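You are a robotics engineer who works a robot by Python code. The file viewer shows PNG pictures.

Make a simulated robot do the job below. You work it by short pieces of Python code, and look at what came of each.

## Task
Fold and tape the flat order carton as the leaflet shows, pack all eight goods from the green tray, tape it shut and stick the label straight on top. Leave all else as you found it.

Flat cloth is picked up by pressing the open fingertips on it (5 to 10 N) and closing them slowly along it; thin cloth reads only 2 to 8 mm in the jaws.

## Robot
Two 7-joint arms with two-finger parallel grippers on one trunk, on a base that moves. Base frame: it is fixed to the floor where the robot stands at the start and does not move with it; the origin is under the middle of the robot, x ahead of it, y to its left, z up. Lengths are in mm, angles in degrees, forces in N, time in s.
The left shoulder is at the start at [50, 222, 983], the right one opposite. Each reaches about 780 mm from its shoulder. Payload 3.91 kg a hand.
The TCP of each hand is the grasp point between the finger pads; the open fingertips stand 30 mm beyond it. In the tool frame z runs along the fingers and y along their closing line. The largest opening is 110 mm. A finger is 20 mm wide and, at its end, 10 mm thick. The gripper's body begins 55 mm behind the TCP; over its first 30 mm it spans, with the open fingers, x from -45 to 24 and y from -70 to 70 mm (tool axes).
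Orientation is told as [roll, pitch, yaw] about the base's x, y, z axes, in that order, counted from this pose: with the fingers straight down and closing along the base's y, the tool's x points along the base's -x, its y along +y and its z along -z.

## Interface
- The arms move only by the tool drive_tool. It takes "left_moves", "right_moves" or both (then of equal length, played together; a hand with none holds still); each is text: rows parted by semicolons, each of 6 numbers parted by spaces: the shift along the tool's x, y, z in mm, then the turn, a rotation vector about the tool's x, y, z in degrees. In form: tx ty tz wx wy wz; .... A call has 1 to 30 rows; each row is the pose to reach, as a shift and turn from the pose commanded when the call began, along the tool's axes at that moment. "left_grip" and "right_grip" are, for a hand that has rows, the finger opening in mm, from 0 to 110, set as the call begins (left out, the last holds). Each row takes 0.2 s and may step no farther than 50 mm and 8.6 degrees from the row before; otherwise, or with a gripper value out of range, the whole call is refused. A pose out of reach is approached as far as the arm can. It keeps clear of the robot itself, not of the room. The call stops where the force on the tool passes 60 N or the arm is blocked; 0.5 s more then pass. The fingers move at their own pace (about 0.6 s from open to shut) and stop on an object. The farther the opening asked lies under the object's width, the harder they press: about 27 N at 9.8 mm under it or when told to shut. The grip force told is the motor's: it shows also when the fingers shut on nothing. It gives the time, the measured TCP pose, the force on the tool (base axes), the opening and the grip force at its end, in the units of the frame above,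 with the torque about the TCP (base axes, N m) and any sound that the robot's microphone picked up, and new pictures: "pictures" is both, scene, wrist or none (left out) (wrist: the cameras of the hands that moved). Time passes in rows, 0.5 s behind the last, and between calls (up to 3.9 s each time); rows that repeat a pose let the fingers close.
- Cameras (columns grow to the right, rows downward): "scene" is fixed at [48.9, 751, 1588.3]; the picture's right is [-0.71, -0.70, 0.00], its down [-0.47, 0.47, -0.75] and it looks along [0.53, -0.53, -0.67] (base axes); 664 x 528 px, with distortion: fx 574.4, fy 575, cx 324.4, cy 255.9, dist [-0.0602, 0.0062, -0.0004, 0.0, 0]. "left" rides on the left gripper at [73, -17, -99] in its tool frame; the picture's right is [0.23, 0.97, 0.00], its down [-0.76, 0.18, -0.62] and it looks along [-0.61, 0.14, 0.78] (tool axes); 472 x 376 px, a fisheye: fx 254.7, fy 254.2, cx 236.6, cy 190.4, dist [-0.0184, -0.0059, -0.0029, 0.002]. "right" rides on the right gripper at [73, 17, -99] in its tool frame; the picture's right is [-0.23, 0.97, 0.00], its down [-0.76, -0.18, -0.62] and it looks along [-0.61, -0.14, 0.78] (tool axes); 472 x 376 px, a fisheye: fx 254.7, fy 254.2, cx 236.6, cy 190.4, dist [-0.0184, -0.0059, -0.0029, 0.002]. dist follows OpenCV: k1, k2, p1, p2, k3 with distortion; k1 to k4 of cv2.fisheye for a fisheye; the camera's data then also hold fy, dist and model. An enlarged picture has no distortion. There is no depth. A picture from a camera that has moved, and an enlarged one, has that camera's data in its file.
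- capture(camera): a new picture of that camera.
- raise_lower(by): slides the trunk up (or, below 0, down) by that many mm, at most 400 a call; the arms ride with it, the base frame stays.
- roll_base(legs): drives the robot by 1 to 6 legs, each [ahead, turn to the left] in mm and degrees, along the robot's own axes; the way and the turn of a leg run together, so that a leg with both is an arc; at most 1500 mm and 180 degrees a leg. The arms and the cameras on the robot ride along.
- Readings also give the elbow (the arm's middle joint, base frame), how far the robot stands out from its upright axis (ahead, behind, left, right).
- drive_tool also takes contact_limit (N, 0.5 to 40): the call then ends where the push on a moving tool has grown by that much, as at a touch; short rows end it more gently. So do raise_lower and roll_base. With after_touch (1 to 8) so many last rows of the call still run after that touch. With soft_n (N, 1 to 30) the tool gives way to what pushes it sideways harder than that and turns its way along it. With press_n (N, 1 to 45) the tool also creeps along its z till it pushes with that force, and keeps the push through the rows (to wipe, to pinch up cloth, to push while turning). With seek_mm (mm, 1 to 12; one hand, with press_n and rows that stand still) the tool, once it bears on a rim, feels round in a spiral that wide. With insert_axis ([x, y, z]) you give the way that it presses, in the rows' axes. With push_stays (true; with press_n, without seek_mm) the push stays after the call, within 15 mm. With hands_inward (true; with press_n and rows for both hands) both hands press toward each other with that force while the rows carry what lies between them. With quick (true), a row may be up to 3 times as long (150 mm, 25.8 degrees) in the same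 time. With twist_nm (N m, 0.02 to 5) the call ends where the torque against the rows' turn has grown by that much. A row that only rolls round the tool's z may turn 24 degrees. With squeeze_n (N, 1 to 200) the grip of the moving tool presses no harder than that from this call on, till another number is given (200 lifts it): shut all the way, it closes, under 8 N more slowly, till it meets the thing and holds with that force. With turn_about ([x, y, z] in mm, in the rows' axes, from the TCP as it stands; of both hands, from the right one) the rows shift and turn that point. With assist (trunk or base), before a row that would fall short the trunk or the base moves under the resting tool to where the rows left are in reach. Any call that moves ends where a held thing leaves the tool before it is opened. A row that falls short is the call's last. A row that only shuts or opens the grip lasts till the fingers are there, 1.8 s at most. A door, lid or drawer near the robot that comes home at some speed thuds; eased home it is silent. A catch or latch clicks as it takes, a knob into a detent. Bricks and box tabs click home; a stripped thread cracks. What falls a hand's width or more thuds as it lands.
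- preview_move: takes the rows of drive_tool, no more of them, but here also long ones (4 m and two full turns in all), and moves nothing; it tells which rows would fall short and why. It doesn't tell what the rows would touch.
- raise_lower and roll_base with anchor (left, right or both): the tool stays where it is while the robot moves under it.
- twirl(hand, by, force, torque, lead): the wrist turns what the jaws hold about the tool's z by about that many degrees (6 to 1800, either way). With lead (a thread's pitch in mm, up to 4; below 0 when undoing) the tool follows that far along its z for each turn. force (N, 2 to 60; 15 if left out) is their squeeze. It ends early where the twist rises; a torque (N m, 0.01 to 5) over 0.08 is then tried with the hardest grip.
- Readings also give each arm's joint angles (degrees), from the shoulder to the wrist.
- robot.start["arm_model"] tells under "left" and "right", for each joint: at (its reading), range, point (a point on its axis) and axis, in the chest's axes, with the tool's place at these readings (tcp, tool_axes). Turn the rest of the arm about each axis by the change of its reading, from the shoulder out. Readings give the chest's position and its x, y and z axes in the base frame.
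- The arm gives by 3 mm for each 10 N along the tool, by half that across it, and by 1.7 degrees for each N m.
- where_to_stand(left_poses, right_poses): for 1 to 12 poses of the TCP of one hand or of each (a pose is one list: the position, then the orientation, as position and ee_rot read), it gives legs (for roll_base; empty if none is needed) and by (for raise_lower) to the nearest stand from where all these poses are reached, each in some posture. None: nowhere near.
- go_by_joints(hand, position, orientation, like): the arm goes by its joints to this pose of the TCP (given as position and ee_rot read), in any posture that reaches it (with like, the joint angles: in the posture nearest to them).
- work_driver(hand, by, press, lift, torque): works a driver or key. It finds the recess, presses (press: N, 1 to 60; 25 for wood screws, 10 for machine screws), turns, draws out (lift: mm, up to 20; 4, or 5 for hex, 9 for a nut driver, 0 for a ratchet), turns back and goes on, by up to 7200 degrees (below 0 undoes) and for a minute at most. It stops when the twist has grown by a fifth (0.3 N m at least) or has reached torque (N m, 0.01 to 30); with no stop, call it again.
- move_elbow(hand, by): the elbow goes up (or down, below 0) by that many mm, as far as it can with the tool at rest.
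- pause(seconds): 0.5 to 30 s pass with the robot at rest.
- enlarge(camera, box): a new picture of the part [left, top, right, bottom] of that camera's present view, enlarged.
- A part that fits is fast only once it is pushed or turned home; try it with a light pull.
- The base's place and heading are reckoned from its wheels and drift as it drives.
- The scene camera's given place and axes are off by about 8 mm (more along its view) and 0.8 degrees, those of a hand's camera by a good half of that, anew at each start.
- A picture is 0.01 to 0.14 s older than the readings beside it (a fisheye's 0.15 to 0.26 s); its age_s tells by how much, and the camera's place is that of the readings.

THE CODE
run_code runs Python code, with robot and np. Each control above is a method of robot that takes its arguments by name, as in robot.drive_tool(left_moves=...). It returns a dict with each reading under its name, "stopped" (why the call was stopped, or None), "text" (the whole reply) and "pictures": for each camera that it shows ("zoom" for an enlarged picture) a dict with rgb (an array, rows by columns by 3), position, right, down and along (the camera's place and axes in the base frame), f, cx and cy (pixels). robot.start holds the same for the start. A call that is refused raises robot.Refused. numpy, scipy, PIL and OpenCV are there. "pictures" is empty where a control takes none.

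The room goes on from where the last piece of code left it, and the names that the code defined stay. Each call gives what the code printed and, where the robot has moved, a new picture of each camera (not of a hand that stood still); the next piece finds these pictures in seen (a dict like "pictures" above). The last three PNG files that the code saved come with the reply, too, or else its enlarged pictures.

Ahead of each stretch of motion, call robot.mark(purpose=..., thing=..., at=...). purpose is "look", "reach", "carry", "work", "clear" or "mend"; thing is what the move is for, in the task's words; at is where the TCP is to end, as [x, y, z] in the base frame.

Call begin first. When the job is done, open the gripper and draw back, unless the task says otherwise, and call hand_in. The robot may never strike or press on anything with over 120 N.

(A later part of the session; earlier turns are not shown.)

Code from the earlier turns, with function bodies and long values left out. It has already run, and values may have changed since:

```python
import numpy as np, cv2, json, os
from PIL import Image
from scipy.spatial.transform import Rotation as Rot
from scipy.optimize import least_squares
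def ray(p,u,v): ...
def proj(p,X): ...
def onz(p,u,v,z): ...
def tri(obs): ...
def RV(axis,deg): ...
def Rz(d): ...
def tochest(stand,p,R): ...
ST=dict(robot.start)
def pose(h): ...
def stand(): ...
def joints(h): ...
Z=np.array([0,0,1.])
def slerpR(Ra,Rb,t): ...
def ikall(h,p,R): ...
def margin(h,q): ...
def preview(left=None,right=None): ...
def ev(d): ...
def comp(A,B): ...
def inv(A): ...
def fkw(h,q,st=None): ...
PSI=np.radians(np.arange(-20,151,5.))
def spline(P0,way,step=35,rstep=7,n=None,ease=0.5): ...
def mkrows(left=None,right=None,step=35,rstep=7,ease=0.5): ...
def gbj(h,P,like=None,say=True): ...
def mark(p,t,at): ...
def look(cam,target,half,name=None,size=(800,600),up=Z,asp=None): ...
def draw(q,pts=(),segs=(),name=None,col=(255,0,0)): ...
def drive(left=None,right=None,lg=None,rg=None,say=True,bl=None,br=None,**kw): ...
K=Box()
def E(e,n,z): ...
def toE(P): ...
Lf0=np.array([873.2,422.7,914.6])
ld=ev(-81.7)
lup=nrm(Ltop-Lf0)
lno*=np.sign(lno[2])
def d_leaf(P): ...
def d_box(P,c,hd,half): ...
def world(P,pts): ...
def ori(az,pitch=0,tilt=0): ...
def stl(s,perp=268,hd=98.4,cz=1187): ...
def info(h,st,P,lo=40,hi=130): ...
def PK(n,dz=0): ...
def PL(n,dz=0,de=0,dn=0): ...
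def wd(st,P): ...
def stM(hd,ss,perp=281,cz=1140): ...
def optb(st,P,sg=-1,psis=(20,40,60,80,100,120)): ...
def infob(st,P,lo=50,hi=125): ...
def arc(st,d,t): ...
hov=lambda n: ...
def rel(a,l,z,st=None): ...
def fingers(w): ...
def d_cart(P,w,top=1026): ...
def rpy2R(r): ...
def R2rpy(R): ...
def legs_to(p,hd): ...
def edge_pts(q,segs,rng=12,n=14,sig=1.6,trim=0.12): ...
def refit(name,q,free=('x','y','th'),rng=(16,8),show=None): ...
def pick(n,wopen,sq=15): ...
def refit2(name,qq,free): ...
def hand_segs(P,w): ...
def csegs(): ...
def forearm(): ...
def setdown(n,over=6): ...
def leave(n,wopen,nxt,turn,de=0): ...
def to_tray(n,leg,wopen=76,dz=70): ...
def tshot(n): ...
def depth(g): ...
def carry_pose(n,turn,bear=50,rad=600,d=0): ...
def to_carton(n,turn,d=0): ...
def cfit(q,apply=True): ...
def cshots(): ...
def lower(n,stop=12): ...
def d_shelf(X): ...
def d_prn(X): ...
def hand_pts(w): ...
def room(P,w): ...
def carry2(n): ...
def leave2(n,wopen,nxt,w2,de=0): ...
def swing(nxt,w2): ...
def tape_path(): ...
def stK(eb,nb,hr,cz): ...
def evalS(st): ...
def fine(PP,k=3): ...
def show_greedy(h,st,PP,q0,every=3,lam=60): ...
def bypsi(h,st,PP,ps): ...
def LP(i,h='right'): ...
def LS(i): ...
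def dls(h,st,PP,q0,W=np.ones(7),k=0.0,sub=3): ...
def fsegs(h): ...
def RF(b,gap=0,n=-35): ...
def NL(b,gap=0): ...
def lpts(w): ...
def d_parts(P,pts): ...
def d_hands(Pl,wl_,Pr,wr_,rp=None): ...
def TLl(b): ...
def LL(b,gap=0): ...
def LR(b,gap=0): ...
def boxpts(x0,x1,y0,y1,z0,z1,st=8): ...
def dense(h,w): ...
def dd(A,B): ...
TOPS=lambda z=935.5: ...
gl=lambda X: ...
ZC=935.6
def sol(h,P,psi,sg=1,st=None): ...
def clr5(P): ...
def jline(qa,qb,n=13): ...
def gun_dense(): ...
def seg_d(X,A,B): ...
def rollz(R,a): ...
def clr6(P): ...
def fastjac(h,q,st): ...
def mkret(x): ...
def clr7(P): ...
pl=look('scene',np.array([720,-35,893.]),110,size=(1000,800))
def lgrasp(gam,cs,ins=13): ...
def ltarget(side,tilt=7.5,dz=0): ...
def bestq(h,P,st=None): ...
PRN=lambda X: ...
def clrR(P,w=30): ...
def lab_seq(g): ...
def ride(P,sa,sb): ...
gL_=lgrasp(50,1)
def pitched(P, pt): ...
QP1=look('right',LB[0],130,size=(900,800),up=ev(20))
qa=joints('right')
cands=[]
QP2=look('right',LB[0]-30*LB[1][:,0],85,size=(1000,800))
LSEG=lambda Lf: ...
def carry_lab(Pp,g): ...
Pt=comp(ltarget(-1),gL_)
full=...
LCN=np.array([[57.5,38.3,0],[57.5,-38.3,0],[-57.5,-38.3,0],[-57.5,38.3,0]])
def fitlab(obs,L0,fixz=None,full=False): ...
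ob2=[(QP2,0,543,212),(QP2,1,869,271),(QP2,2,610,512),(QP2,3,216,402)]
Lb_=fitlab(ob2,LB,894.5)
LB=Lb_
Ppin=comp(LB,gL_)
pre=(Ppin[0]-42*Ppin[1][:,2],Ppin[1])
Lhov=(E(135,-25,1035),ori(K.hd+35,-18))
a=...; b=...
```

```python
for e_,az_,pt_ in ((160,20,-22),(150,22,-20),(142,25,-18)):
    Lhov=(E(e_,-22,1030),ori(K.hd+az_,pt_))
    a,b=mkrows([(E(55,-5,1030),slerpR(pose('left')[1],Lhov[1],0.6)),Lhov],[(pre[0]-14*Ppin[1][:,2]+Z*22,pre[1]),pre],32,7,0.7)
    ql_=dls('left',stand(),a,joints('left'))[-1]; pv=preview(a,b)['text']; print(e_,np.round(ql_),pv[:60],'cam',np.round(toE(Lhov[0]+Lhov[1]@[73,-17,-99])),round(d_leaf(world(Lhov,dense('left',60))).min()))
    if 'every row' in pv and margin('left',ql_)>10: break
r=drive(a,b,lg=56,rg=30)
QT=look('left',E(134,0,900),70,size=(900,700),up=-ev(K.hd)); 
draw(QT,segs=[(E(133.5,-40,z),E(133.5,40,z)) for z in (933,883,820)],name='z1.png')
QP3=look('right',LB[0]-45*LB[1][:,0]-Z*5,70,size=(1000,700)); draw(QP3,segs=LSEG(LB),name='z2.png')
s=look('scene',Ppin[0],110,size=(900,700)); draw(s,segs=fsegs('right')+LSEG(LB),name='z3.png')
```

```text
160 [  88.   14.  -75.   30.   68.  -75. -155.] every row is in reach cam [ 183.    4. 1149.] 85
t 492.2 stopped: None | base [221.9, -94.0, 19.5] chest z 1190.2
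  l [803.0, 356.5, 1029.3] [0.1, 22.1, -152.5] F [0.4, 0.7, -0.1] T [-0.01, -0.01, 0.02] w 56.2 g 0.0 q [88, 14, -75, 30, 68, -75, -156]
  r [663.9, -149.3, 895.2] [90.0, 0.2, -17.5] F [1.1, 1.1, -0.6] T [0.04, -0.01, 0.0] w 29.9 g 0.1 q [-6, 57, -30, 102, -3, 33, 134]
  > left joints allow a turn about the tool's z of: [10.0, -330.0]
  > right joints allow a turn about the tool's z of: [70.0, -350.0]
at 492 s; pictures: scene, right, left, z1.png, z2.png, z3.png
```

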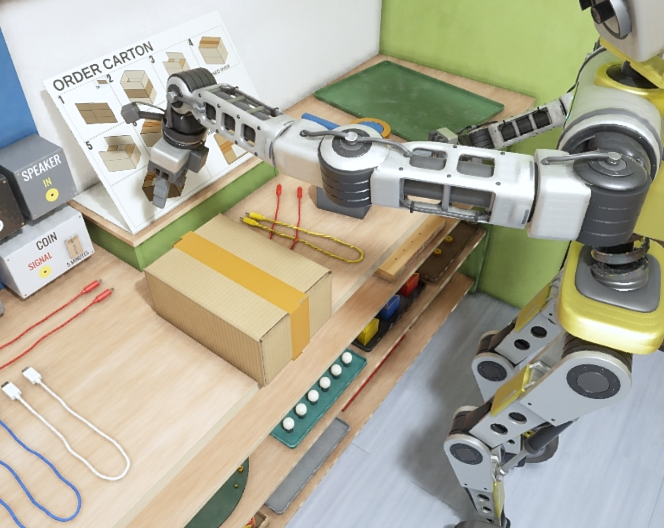

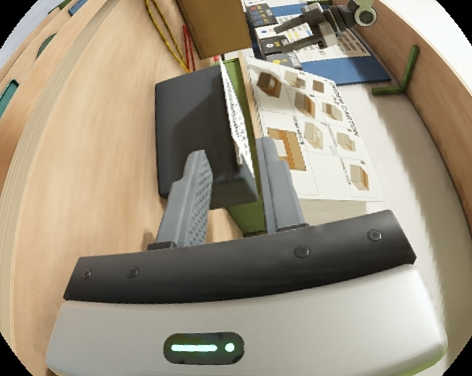

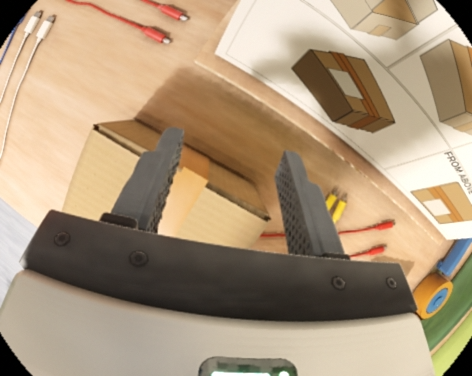

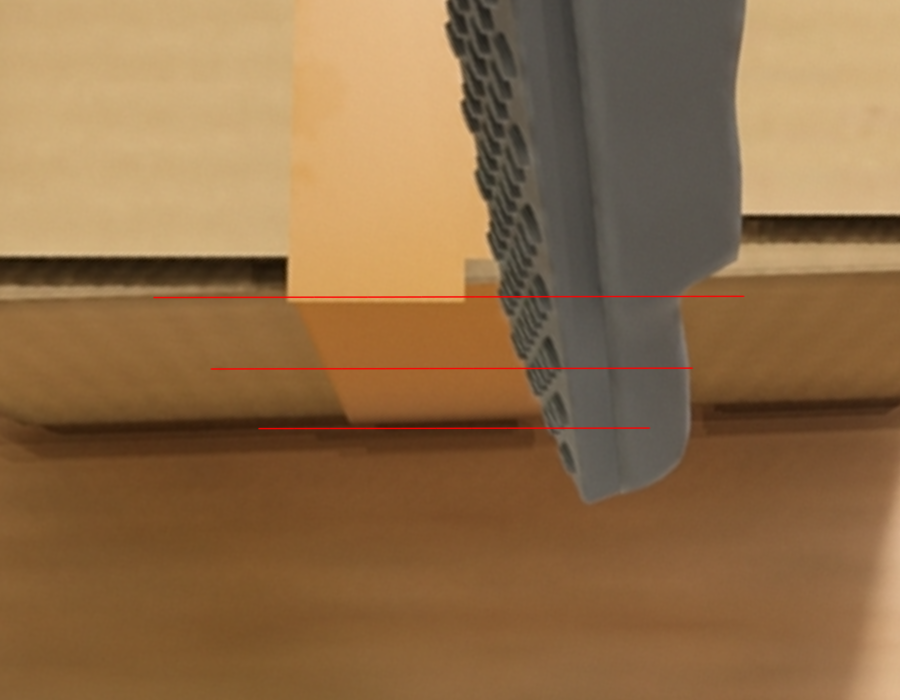

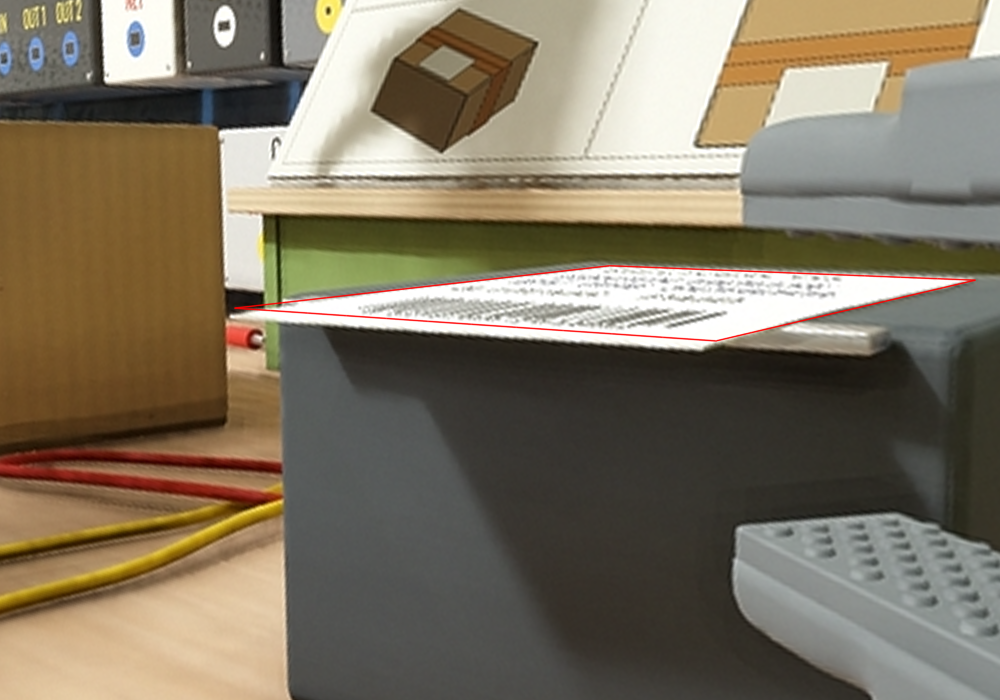

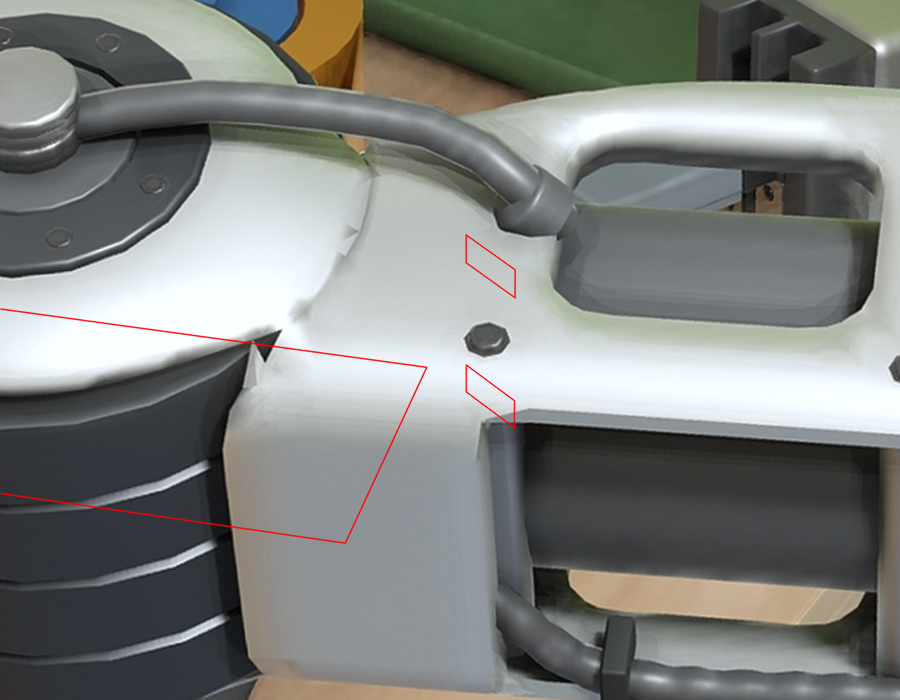

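```python
Lc_=fitlab(ob2+[(QP3,2,704,349),(QP3,3,236,309),(QP3,1,976,280),(QP3,0,603,266)],LB)
gl=lambda X:np.round(Lc_[1].T@(X-Lc_[0]),1)
X,e_=tri([(QP2,610,512),(QP3,704,349)]); print('corner',gl(X),e_)
X,e_=tri([(QP2,750,464),(QP3,868,338)]); print('bar front right top',gl(X),e_, gl(onz(QP2,750,464,893)))
print('printer top corner',gl(onz(QP2,822,462,891)))
P=pose('right'); print('lower tip corners seen', [np.round(proj(QP3,P[0]+P[1]@[x_,s_*15,30])[0]) for s_ in (1,-1) for x_ in (10,-10)])
```

```text
[715.4 -41.8 894.3  22.2   0.    0. ] res [1.1 1.2 0.8 0.9 1.3 0.4 0.6 1.1]
corner [-57.6 -37.8  -0.9] [0.4, 0.4]
bar front right top [-31.  -48.9  -1.5] [0.6, 0.6] [-31.4 -49.8  -1.3]
printer top corner [-21.  -58.1  -3.3]
lower tip corners seen [array([747., 212.]), array([919., 211.]), array([740., 502.]), array([908., 490.])]
at 492 s; pictures: none, as the robot has not moved
```

```python
LB=(np.r_[Lc_[0][:2],894.8],Lc_[1]); zd=ev(50); gL_=(np.array([-44.5,-22,0])-30*zd,gL_[1]); Ppin=comp(LB,gL_)
b=spline(pose('right'),[Ppin],n=4)
mark('reach','label',Ppin[0]); r=drive(None,b,rg=16,say=False); print(r['stopped'],r['right_contact_force'],np.round(pose('right')[0]-Ppin[0],1))
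QP4=look('right',LB[0]-45*LB[1][:,0]-15*LB[1][:,1],55,size=(1000,600)); Image.fromarray(QP4['rgb']).save('z1.png')
if not r['stopped'] and np.linalg.norm(r['right_contact_force'])<2.5:
    r=drive(None,[Ppin],rg=0,br=Ppin,squeeze_n=20)
    QP5=look('right',LB[0]-45*LB[1][:,0]-15*LB[1][:,1],55,size=(1000,600)); draw(QP5,segs=LSEG(LB),name='z2.png')
```

```text
None [0.4, -0.4, -0.3] [-0.8  0.9 -0.4]
t 494.0 stopped: None | base [221.9, -94.0, 19.5] chest z 1190.3
  l [802.7, 356.3, 1029.3] [0.2, 22.0, -152.5] F [-0.1, -0.1, -0.4] T [0.02, -0.01, 0.02] w 56.2 g 0.0 q [88, 14, -75, 30, 68, -75, -156]
  r [672.4, -108.1, 895.4] [90.2, 0.1, -17.4] F [-1.0, -0.3, 3.9] T [0.11, -0.09, -0.25] w 0.2 g 22.7 q [2, 52, -36, 101, -6, 28, 136]
  > left_mean force: [-0.26, -0.32, -0.15]
  > right_mean force: [-0.45, -0.2, 0.92]
  > right joints allow a turn about the tool's z of: [80.0, -350.0]
at 494 s; pictures: scene, right, z1.png, z2.png
```

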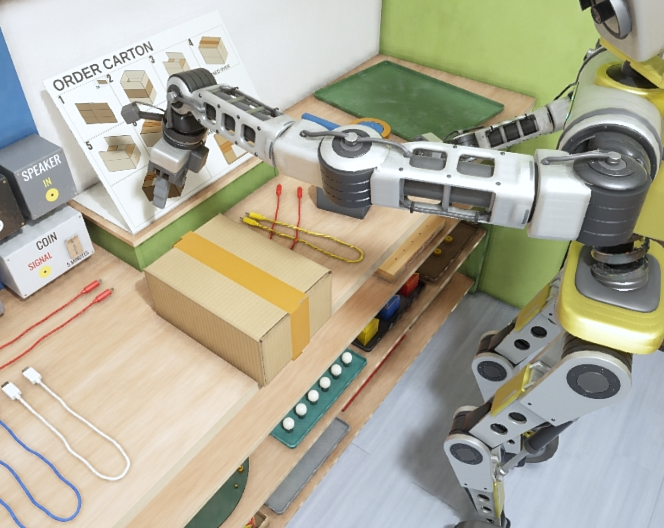

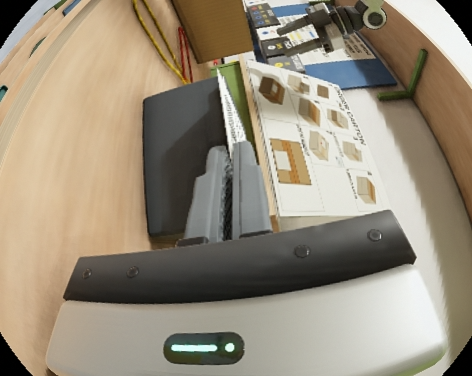

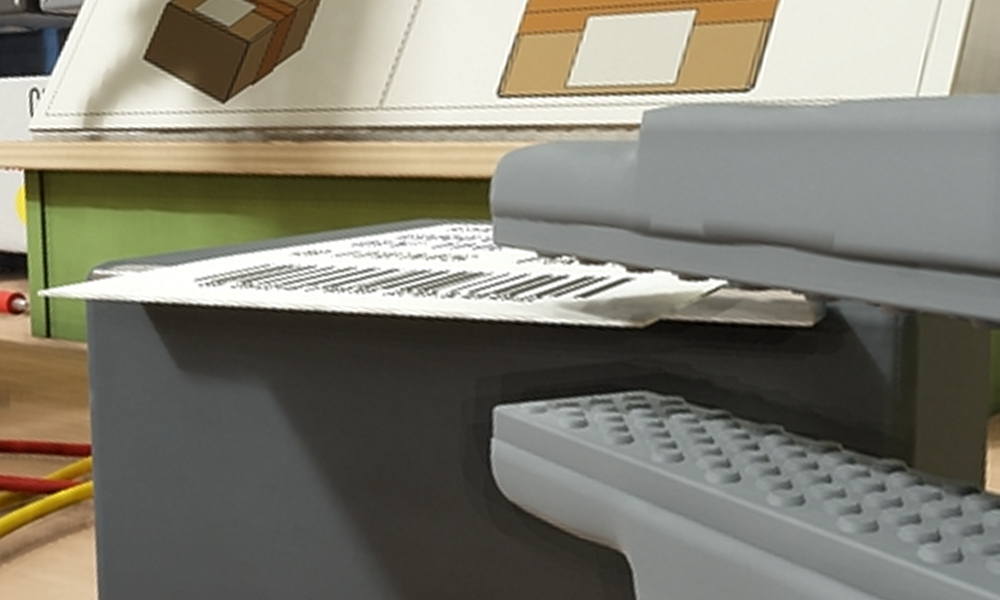

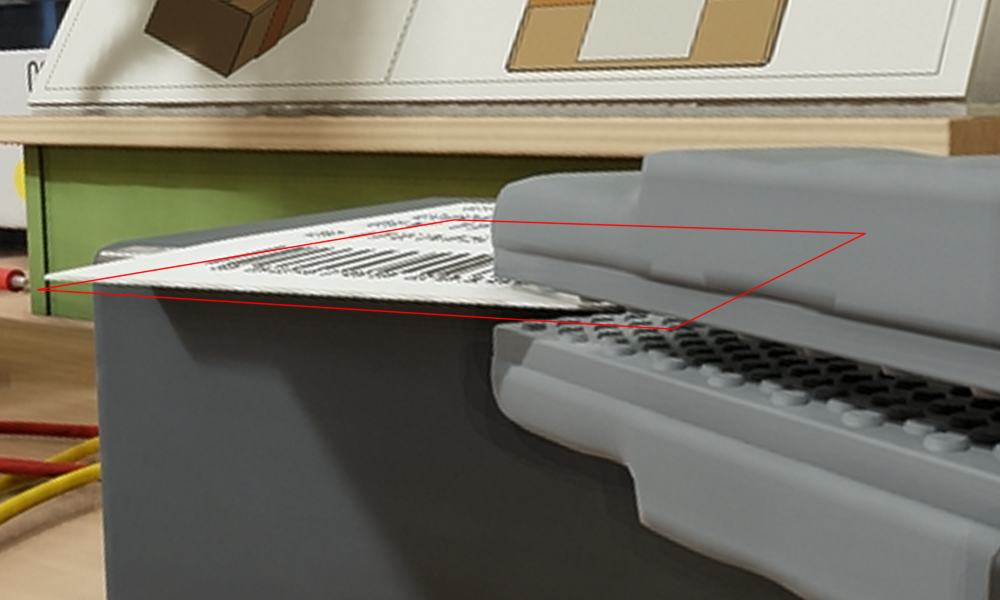

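```python
b=[(Ppin[0]-d_*LB[1][:,0]+Z*z_,Ppin[1]) for d_,z_ in ((3,2),(7,4),(12,7),(17,11),(22,16))]
mark('work','label, peeled off the printer',b[-1][0]); r=drive(None,b,br=Ppin,contact_limit=9)
P=pose('right'); Ln=comp(P,inv(gL_))
QP5=look('right',Ln[0]-35*Ln[1][:,0],75,size=(1000,700)); draw(QP5,segs=LSEG(Ln),name='z1.png')
QL5=look('left',Ln[0],110,size=(900,700)); draw(QL5,segs=LSEG(Ln),name='z2.png')
```

```text
t 495.8 stopped: None | base [221.9, -94.0, 19.5] chest z 1193.7
  l [803.2, 356.6, 1028.8] [0.2, 22.0, -152.5] F [-0.4, -0.5, 0.2] T [0.01, -0.02, 0.02] w 56.2 g 0.1 q [88, 14, -75, 30, 68, -75, -156]
  r [652.7, -116.8, 909.6] [90.1, 0.1, -17.5] F [-0.3, -0.3, 0.2] T [0.01, -0.02, -0.02] w 0.1 g 22.9 q [-5, 54, -31, 107, -6, 26, 136]
  > right joints allow a turn about the tool's z of: [80.0, -350.0]
at 496 s; pictures: scene, right, z1.png, z2.png
```

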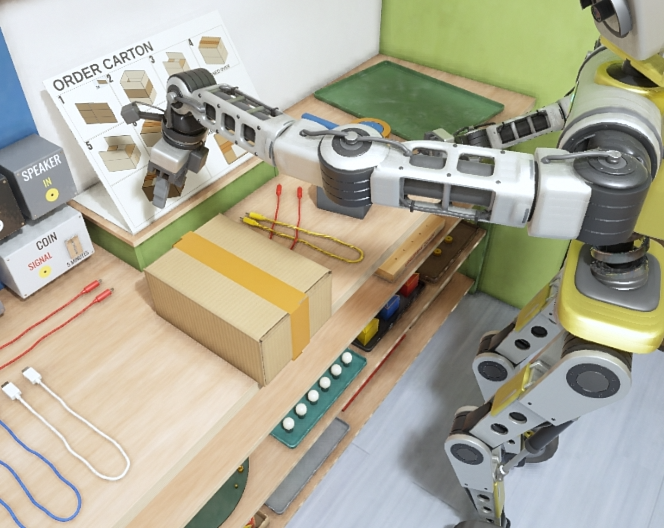

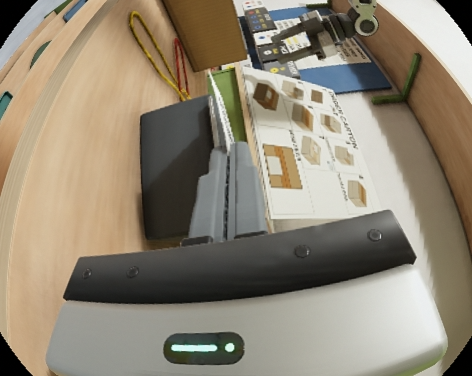

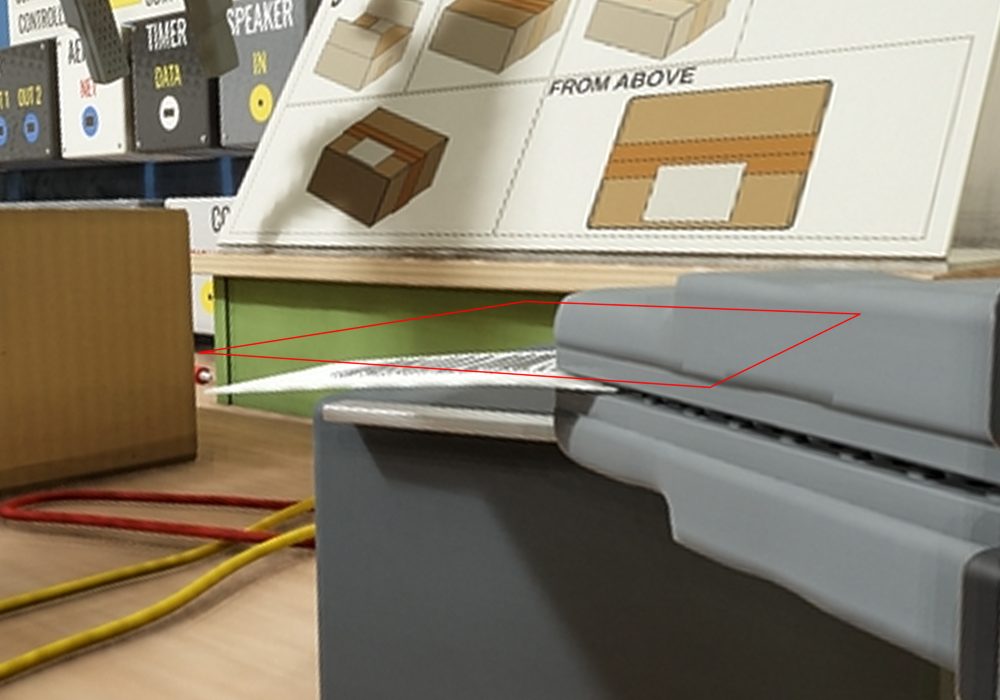

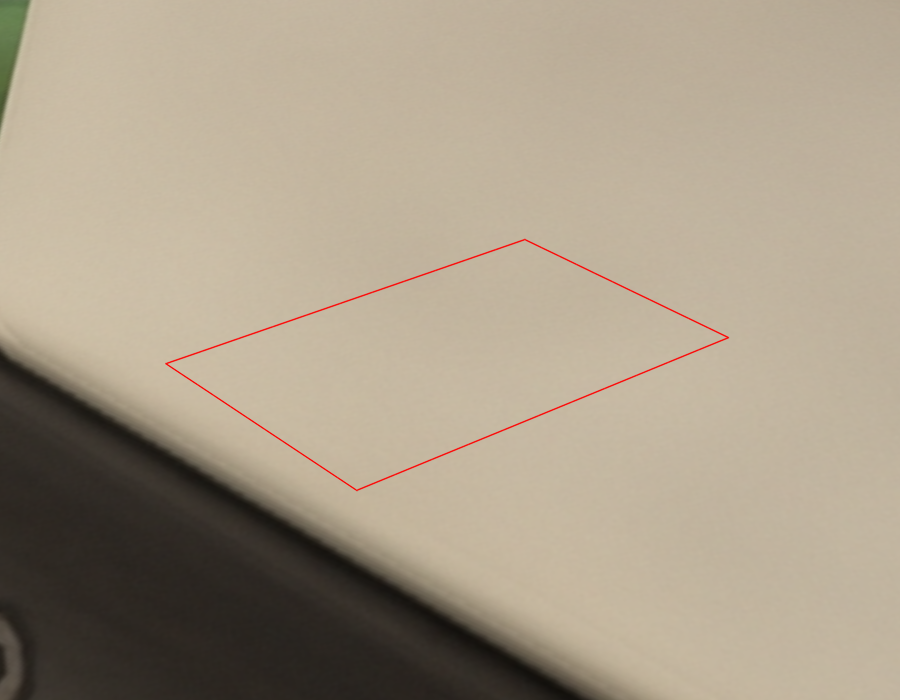

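```python
P0=pose('right'); Pup=(P0[0]+np.array([4,14,80]),P0[1])
Lw=(E(78,-40,1040),ori(K.hd+15,0))
a,b=mkrows([Lw],[(P0[0]+np.array([0,2,25]),P0[1]),Pup],22,6,0.8)
print(len(a),preview(a,b)['text'][:100],np.round(dls('left',stand(),a,joints('left'))[-1]))
mark('carry','label',comp(ltarget(-1),gL_)[0]); r=drive(a,b,lg=80,rg=0,squeeze_n=200)
P=pose('right'); Ln=comp(P,inv(gL_))
QP6=look('right',Ln[0]-35*Ln[1][:,0],75,size=(1000,700)); draw(QP6,segs=LSEG(Ln),name='z1.png')
QS6=look('scene',Ln[0],110,size=(900,700)); draw(QS6,segs=LSEG(Ln),name='z2.png')
QL6=look('left',E(30,0,936),150,size=(1000,900),up=ev(K.hd+90)); draw(QL6,segs=TOPS()+LSEG(ltarget(-1,0)),name='z3.png')
```

```text
5 every row is in reach [  88.   19.  -73.   40.   76.  -99. -157.]
t 497.3 stopped: None | base [221.9, -94.0, 19.5] chest z 1193.7
  l [723.4, 323.4, 1042.3] [-0.3, 0.2, -156.9] F [1.0, 0.1, -0.1] T [0.01, -0.02, -0.01] w 80.0 g 0.1 q [88, 20, -72, 42, 75, -100, -156]
  r [654.9, -102.4, 989.6] [90.0, 0.2, -17.5] F [-0.2, -0.4, -0.3] T [0.03, -0.02, 0.01] w 0.1 g 23.2 q [0, 62, -31, 120, -2, 15, 142]
  > left joints allow a turn about the tool's z of: [10.0, -330.0]
  > right joints allow a turn about the tool's z of: [80.0, -360.0]
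at 497 s; pictures: scene, right, left, z1.png, z2.png, z3.png
```

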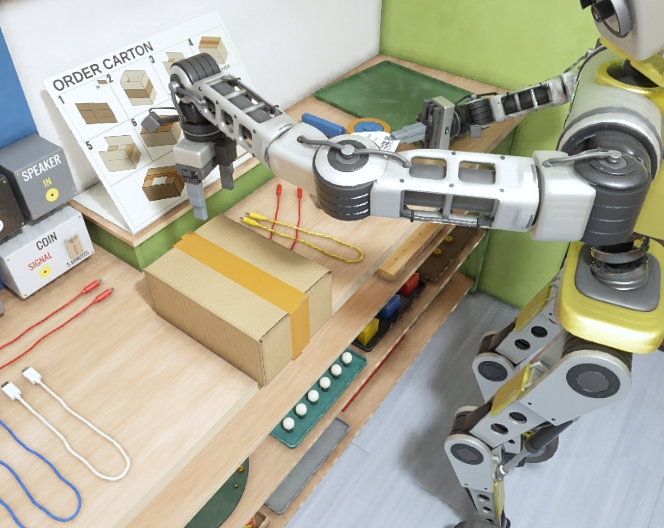

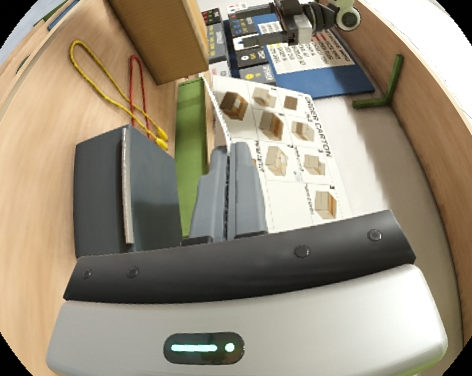

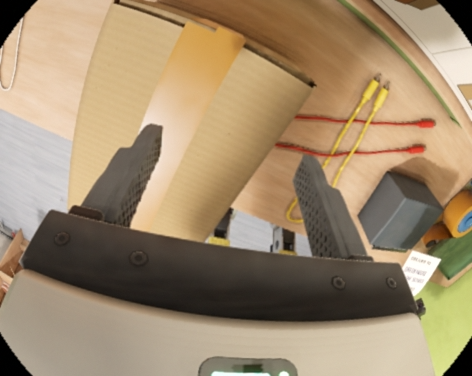

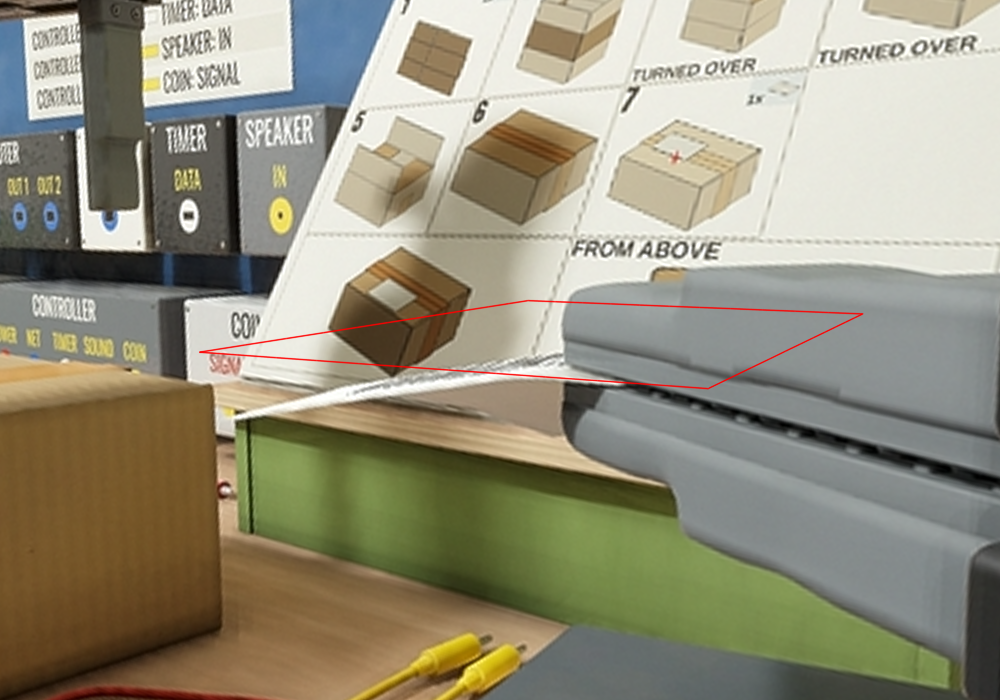

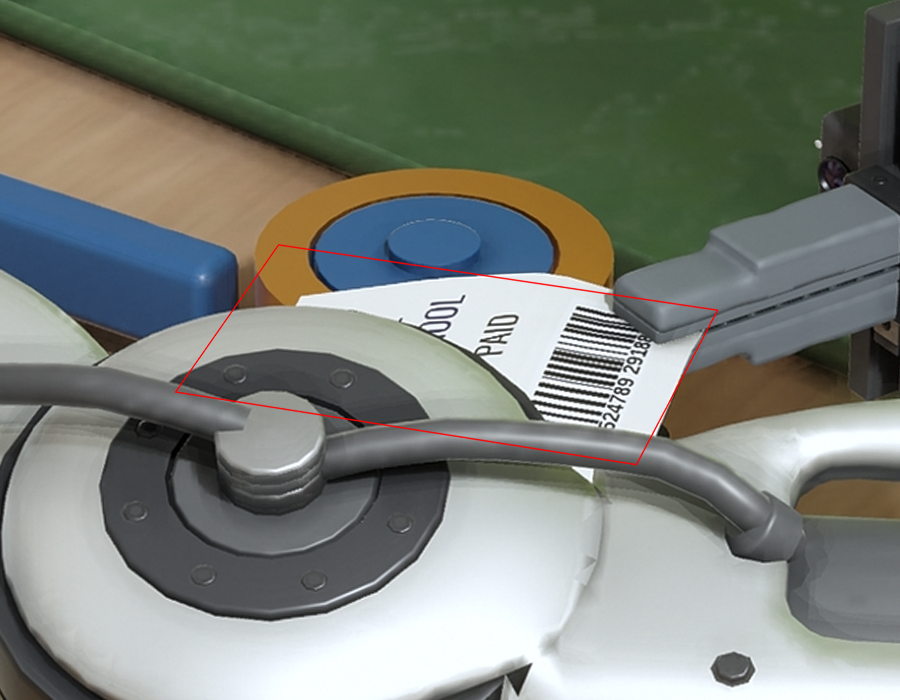

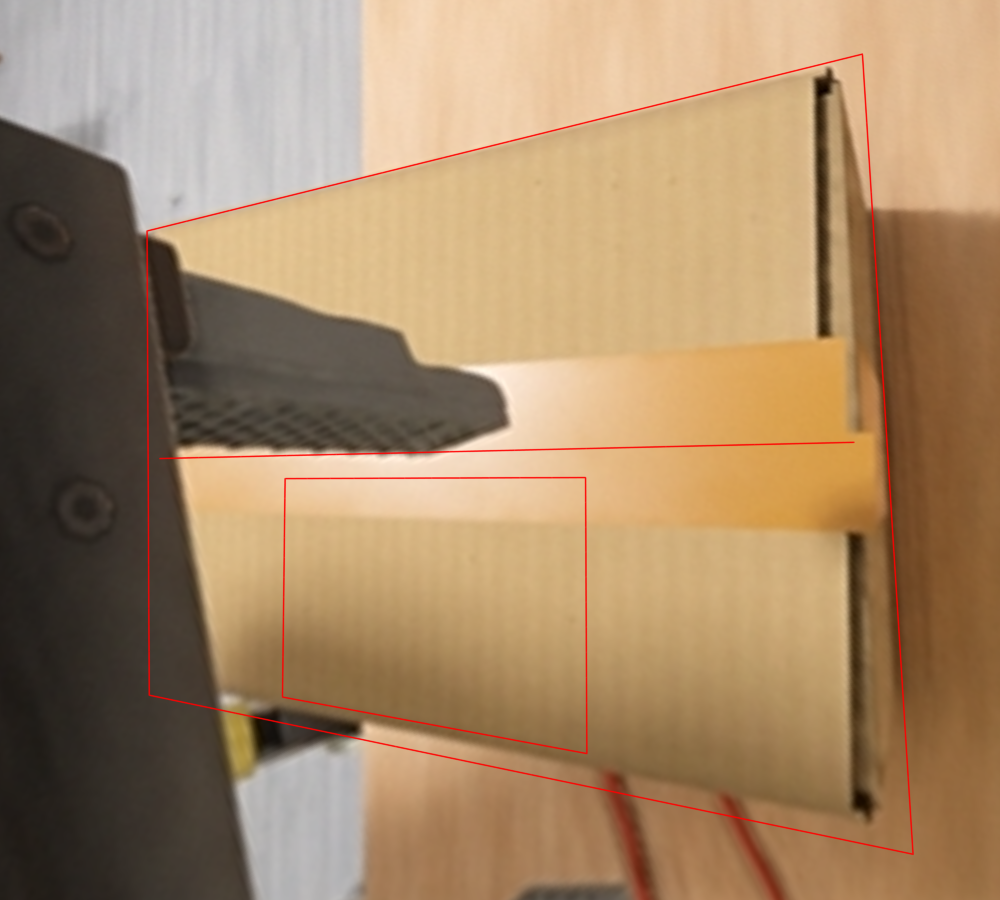

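```python
o,d=ray(QP6,690,160); t=((Lf0-o)@lno)/(d@lno); X7=o+d*t
q7=look('right',X7,65,size=(900,700)); 
XA=Lf0+ld*330+lup*45
qa_=look('scene',XA,75,size=(900,700))
Image.fromarray(np.hstack([q7['rgb'],qa_['rgb']])).save('z1.png')
QL7=look('left',Ln[0]-Z*10,90,size=(900,700)); draw(QL7,segs=LSEG(Ln),name='z2.png')
```

```text
at 497 s; pictures: z1.png, z2.png
```

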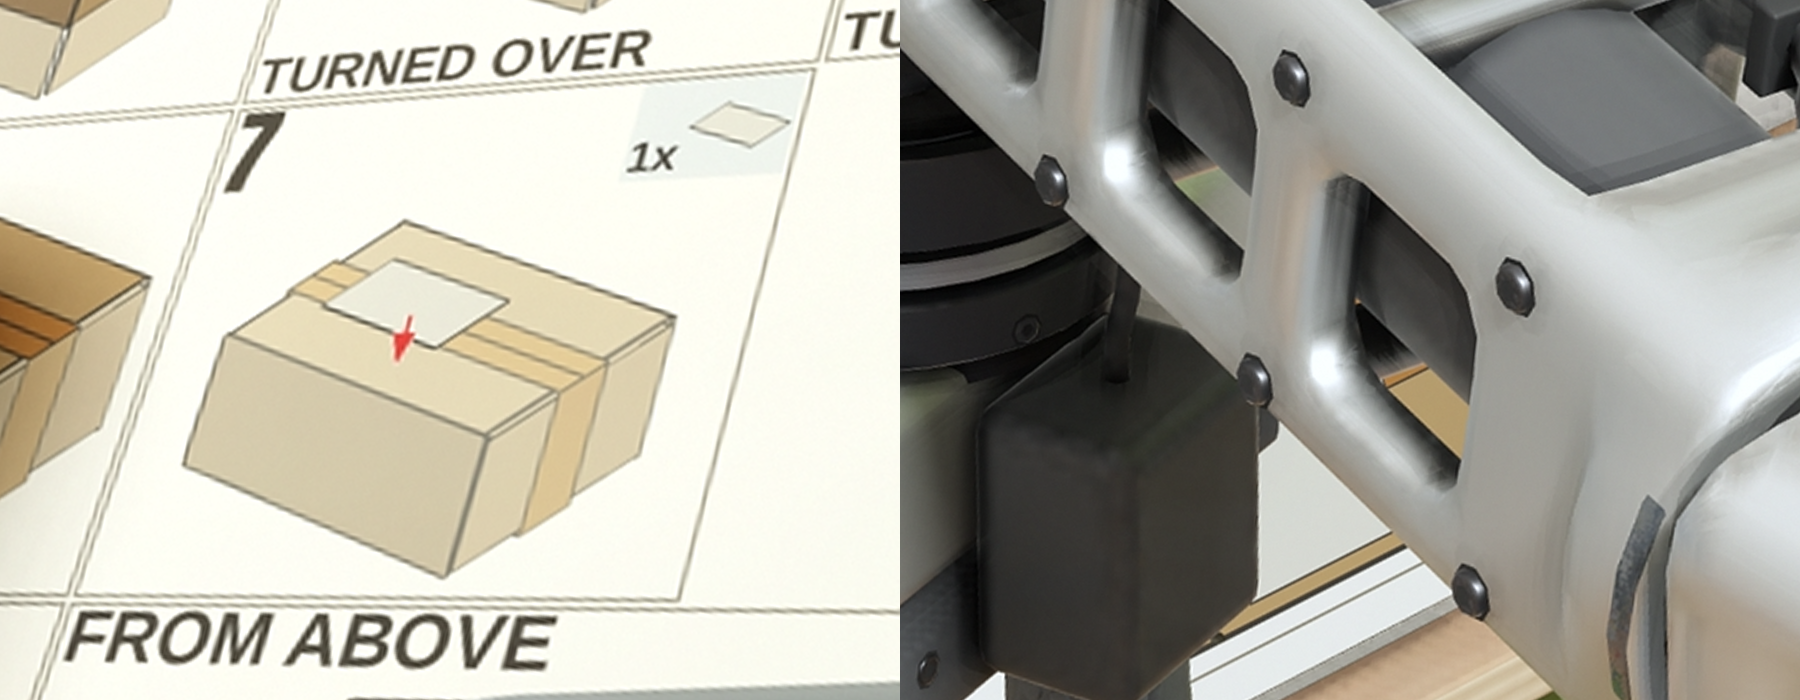

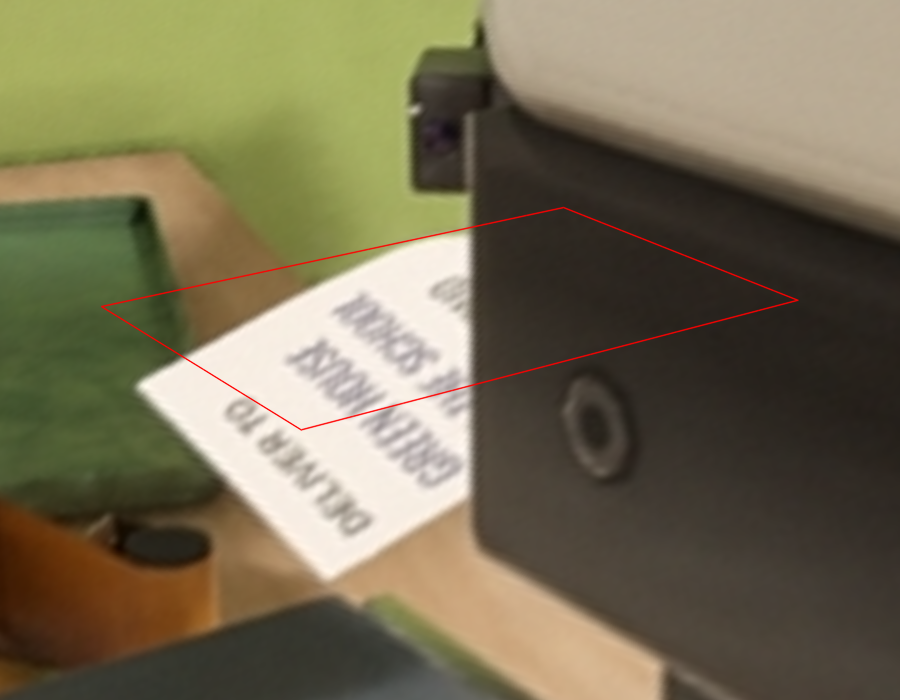

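```python
for nm_,uv_ in dict(tapeR=[(215,511),(530,521),(845,531)],tapeL=[(480,364),(815,340)],edgeL=[(180,226),(810,73)],edgeR=[(370,722),(850,813)],flapend=[(815,80),(818,335),(848,535),(852,810)]).items():
    print(nm_,[np.round(toE(onz(QL6,u,v,936))[:2],1).tolist() for u,v in uv_])
for nm_,ob in dict(farR=[(QL7,137,385),(QS6,299,297)],nearL=[(QP6,234,418),(QS6,597,484)]).items():
    X,e_=tri(ob); print(nm_,np.round(Ln[1].T@(X-Ln[0]),1),e_)
o,d=ray(QL7,329,581); Xs=[o+d*t for t in np.arange(250,520,1.)]; A_=tri([(QL7,137,385),(QS6,299,297)])[0]
k=np.argsort([abs(np.linalg.norm(X-A_)-76.6) for X in Xs])[:4]; print('farL',[np.round(Ln[1].T@(Xs[i]-Ln[0])).tolist() for i in k])
```

```text
tapeR [[-93.1, -20.5], [40.0, -21.0], [124.3, -21.3]]
tapeL [[23.0, 26.5], [118.4, 25.2]]
edgeL [[-115.7, 92.2], [118.3, 92.1]]
edgeR [[-18.5, -87.8], [124.2, -87.4]]
flapend [[119.4, 90.0], [119.1, 26.3], [124.9, -22.2], [124.6, -86.6]]
farR [ 51.8 -37.4 -16. ] [1.8, 1.8]
nearL [-48.7  37.8  -9.6] [2.0, 2.0]
farL [[52.0, 38.0, -31.0], [5.0, -40.0, -77.0], [5.0, -41.0, -77.0], [52.0, 37.0, -31.0]]
at 497 s; pictures: none, as the robot has not moved
```

```python
K.c=E(-3.5,2,0); K.hd=7.6
PPT=np.array([-44.5,-22,0])
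def lplace(h,de=0,dn=0,yaw=0,ry=8,rx=9):
    R=Rz(K.hd+yaw)@RV([0,1,0],ry)@RV([1,0,0],rx); pin=E(-42+de,-44.5-22+dn,ZC+h)
    return comp((pin-R@PPT,R),gL_)
Ph=lplace(56); P0=pose('right')
b=spline(P0,[(np.array([648,10,1012.]),slerpR(P0[1],Ph[1],0.35)),(Ph[0]+np.array([14,-85,18]),slerpR(P0[1],Ph[1],0.9)),Ph],34,6,ease=0.8)
dn_=[lplace(40),lplace(24)]; wd_=[(dn_[1][0]-45*dn_[1][1][:,2],dn_[1][1])]
LWn=world(pose('left'),dense('left',80))
print(len(b),preview(None,b+dn_+wd_)['text'][:300]); print(np.array([clrR(P,0) for P in b]).min(0),[clrR(P,0)[3] for P in dn_],'left',min(dd(world(P,dense('right',0)),LWn) for P in b))
Q=dls('right',stand(),b+dn_+wd_,joints('right')); print(np.round(Q[::3]),np.round(Q[-1]),[np.round(fkw('right',q_)[2][3]).tolist() for q_ in Q[::4]])
```

```text
13 every row is in reach
[102  70 108  13 269] [np.int64(13), np.int64(4)] left 115
[[  2.  61. -33. 121.  -3.  12. 143.]
 [ 16.  49. -45. 123.  -5.  -6. 144.]
 [ 18.  21. -50. 116. -15. -24. 139.]
 [ 15.  -4. -51.  99. -30. -25. 138.]
 [ 13. -17. -47.  85. -41. -19. 140.]
 [  3. -13. -47.  91. -46. -14. 141.]] [  3. -13. -47.  91. -46. -14. 141.] [[451.0, -517.0, 1042.0], [488.0, -426.0, 975.0], [430.0, -252.0, 910.0], [382.0, -162.0, 924.0]]
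at 497 s; pictures: scene
```

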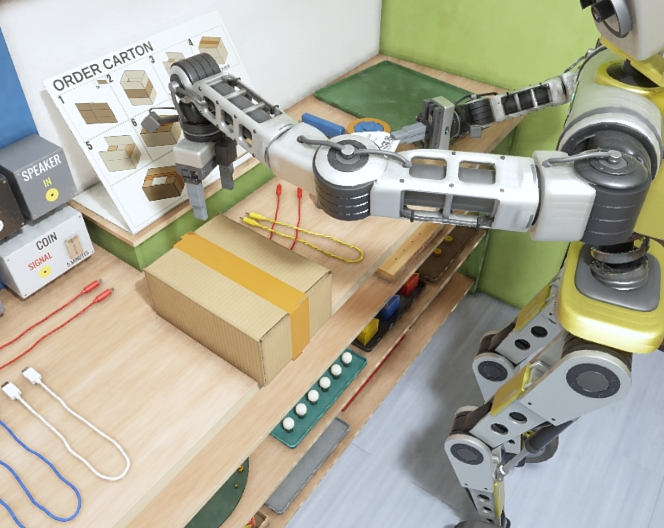

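```python
mark('carry','label',lplace(24)[0]); r=drive(None,b); Rcmd=Ph
LT_=(E(0,-44.5,ZC),Rz(K.hd))
def lshots(name='z1.png'):
    a1=look('left',E(0,-40,945),100,size=(900,800),up=ev(K.hd+90)); a2=look('scene',E(0,-40,950),110,size=(800,800)); a3=look('right',E(0,-45,950),85,size=(1000,600))
    Image.fromarray(np.hstack([draw(a1,segs=LSEG(LT_)),draw(a2,segs=LSEG(LT_))])).save('z1.png'); Image.fromarray(draw(a3,segs=LSEG(LT_))).save('z2.png'); return a1,a2,a3
A1,A2,A3=lshots(); print(ST['right_elbow'])
```

```text
t 502.1 stopped: None | base [221.9, -94.0, 19.5] chest z 1194.0
  l [723.8, 323.2, 1042.1] [-0.3, 0.2, -156.9] F [-1.3, 0.2, -0.2] T [0.04, -0.02, 0.0] w 80.0 g 0.0 q [89, 20, -75, 41, 78, -99, -156]
  r [590.9, 262.5, 990.5] [91.8, 11.5, -32.9] F [0.3, -0.5, 0.2] T [0.01, 0.0, 0.0] w 0.1 g 23.3 q [47, -2, -85, 84, 135, 46, 12]
  > right joints allow a turn about the tool's z of: [80.0, -230.0]
[539.0, -182.4, 993.7]
at 502 s; pictures: scene, right, z1.png, z2.png
```

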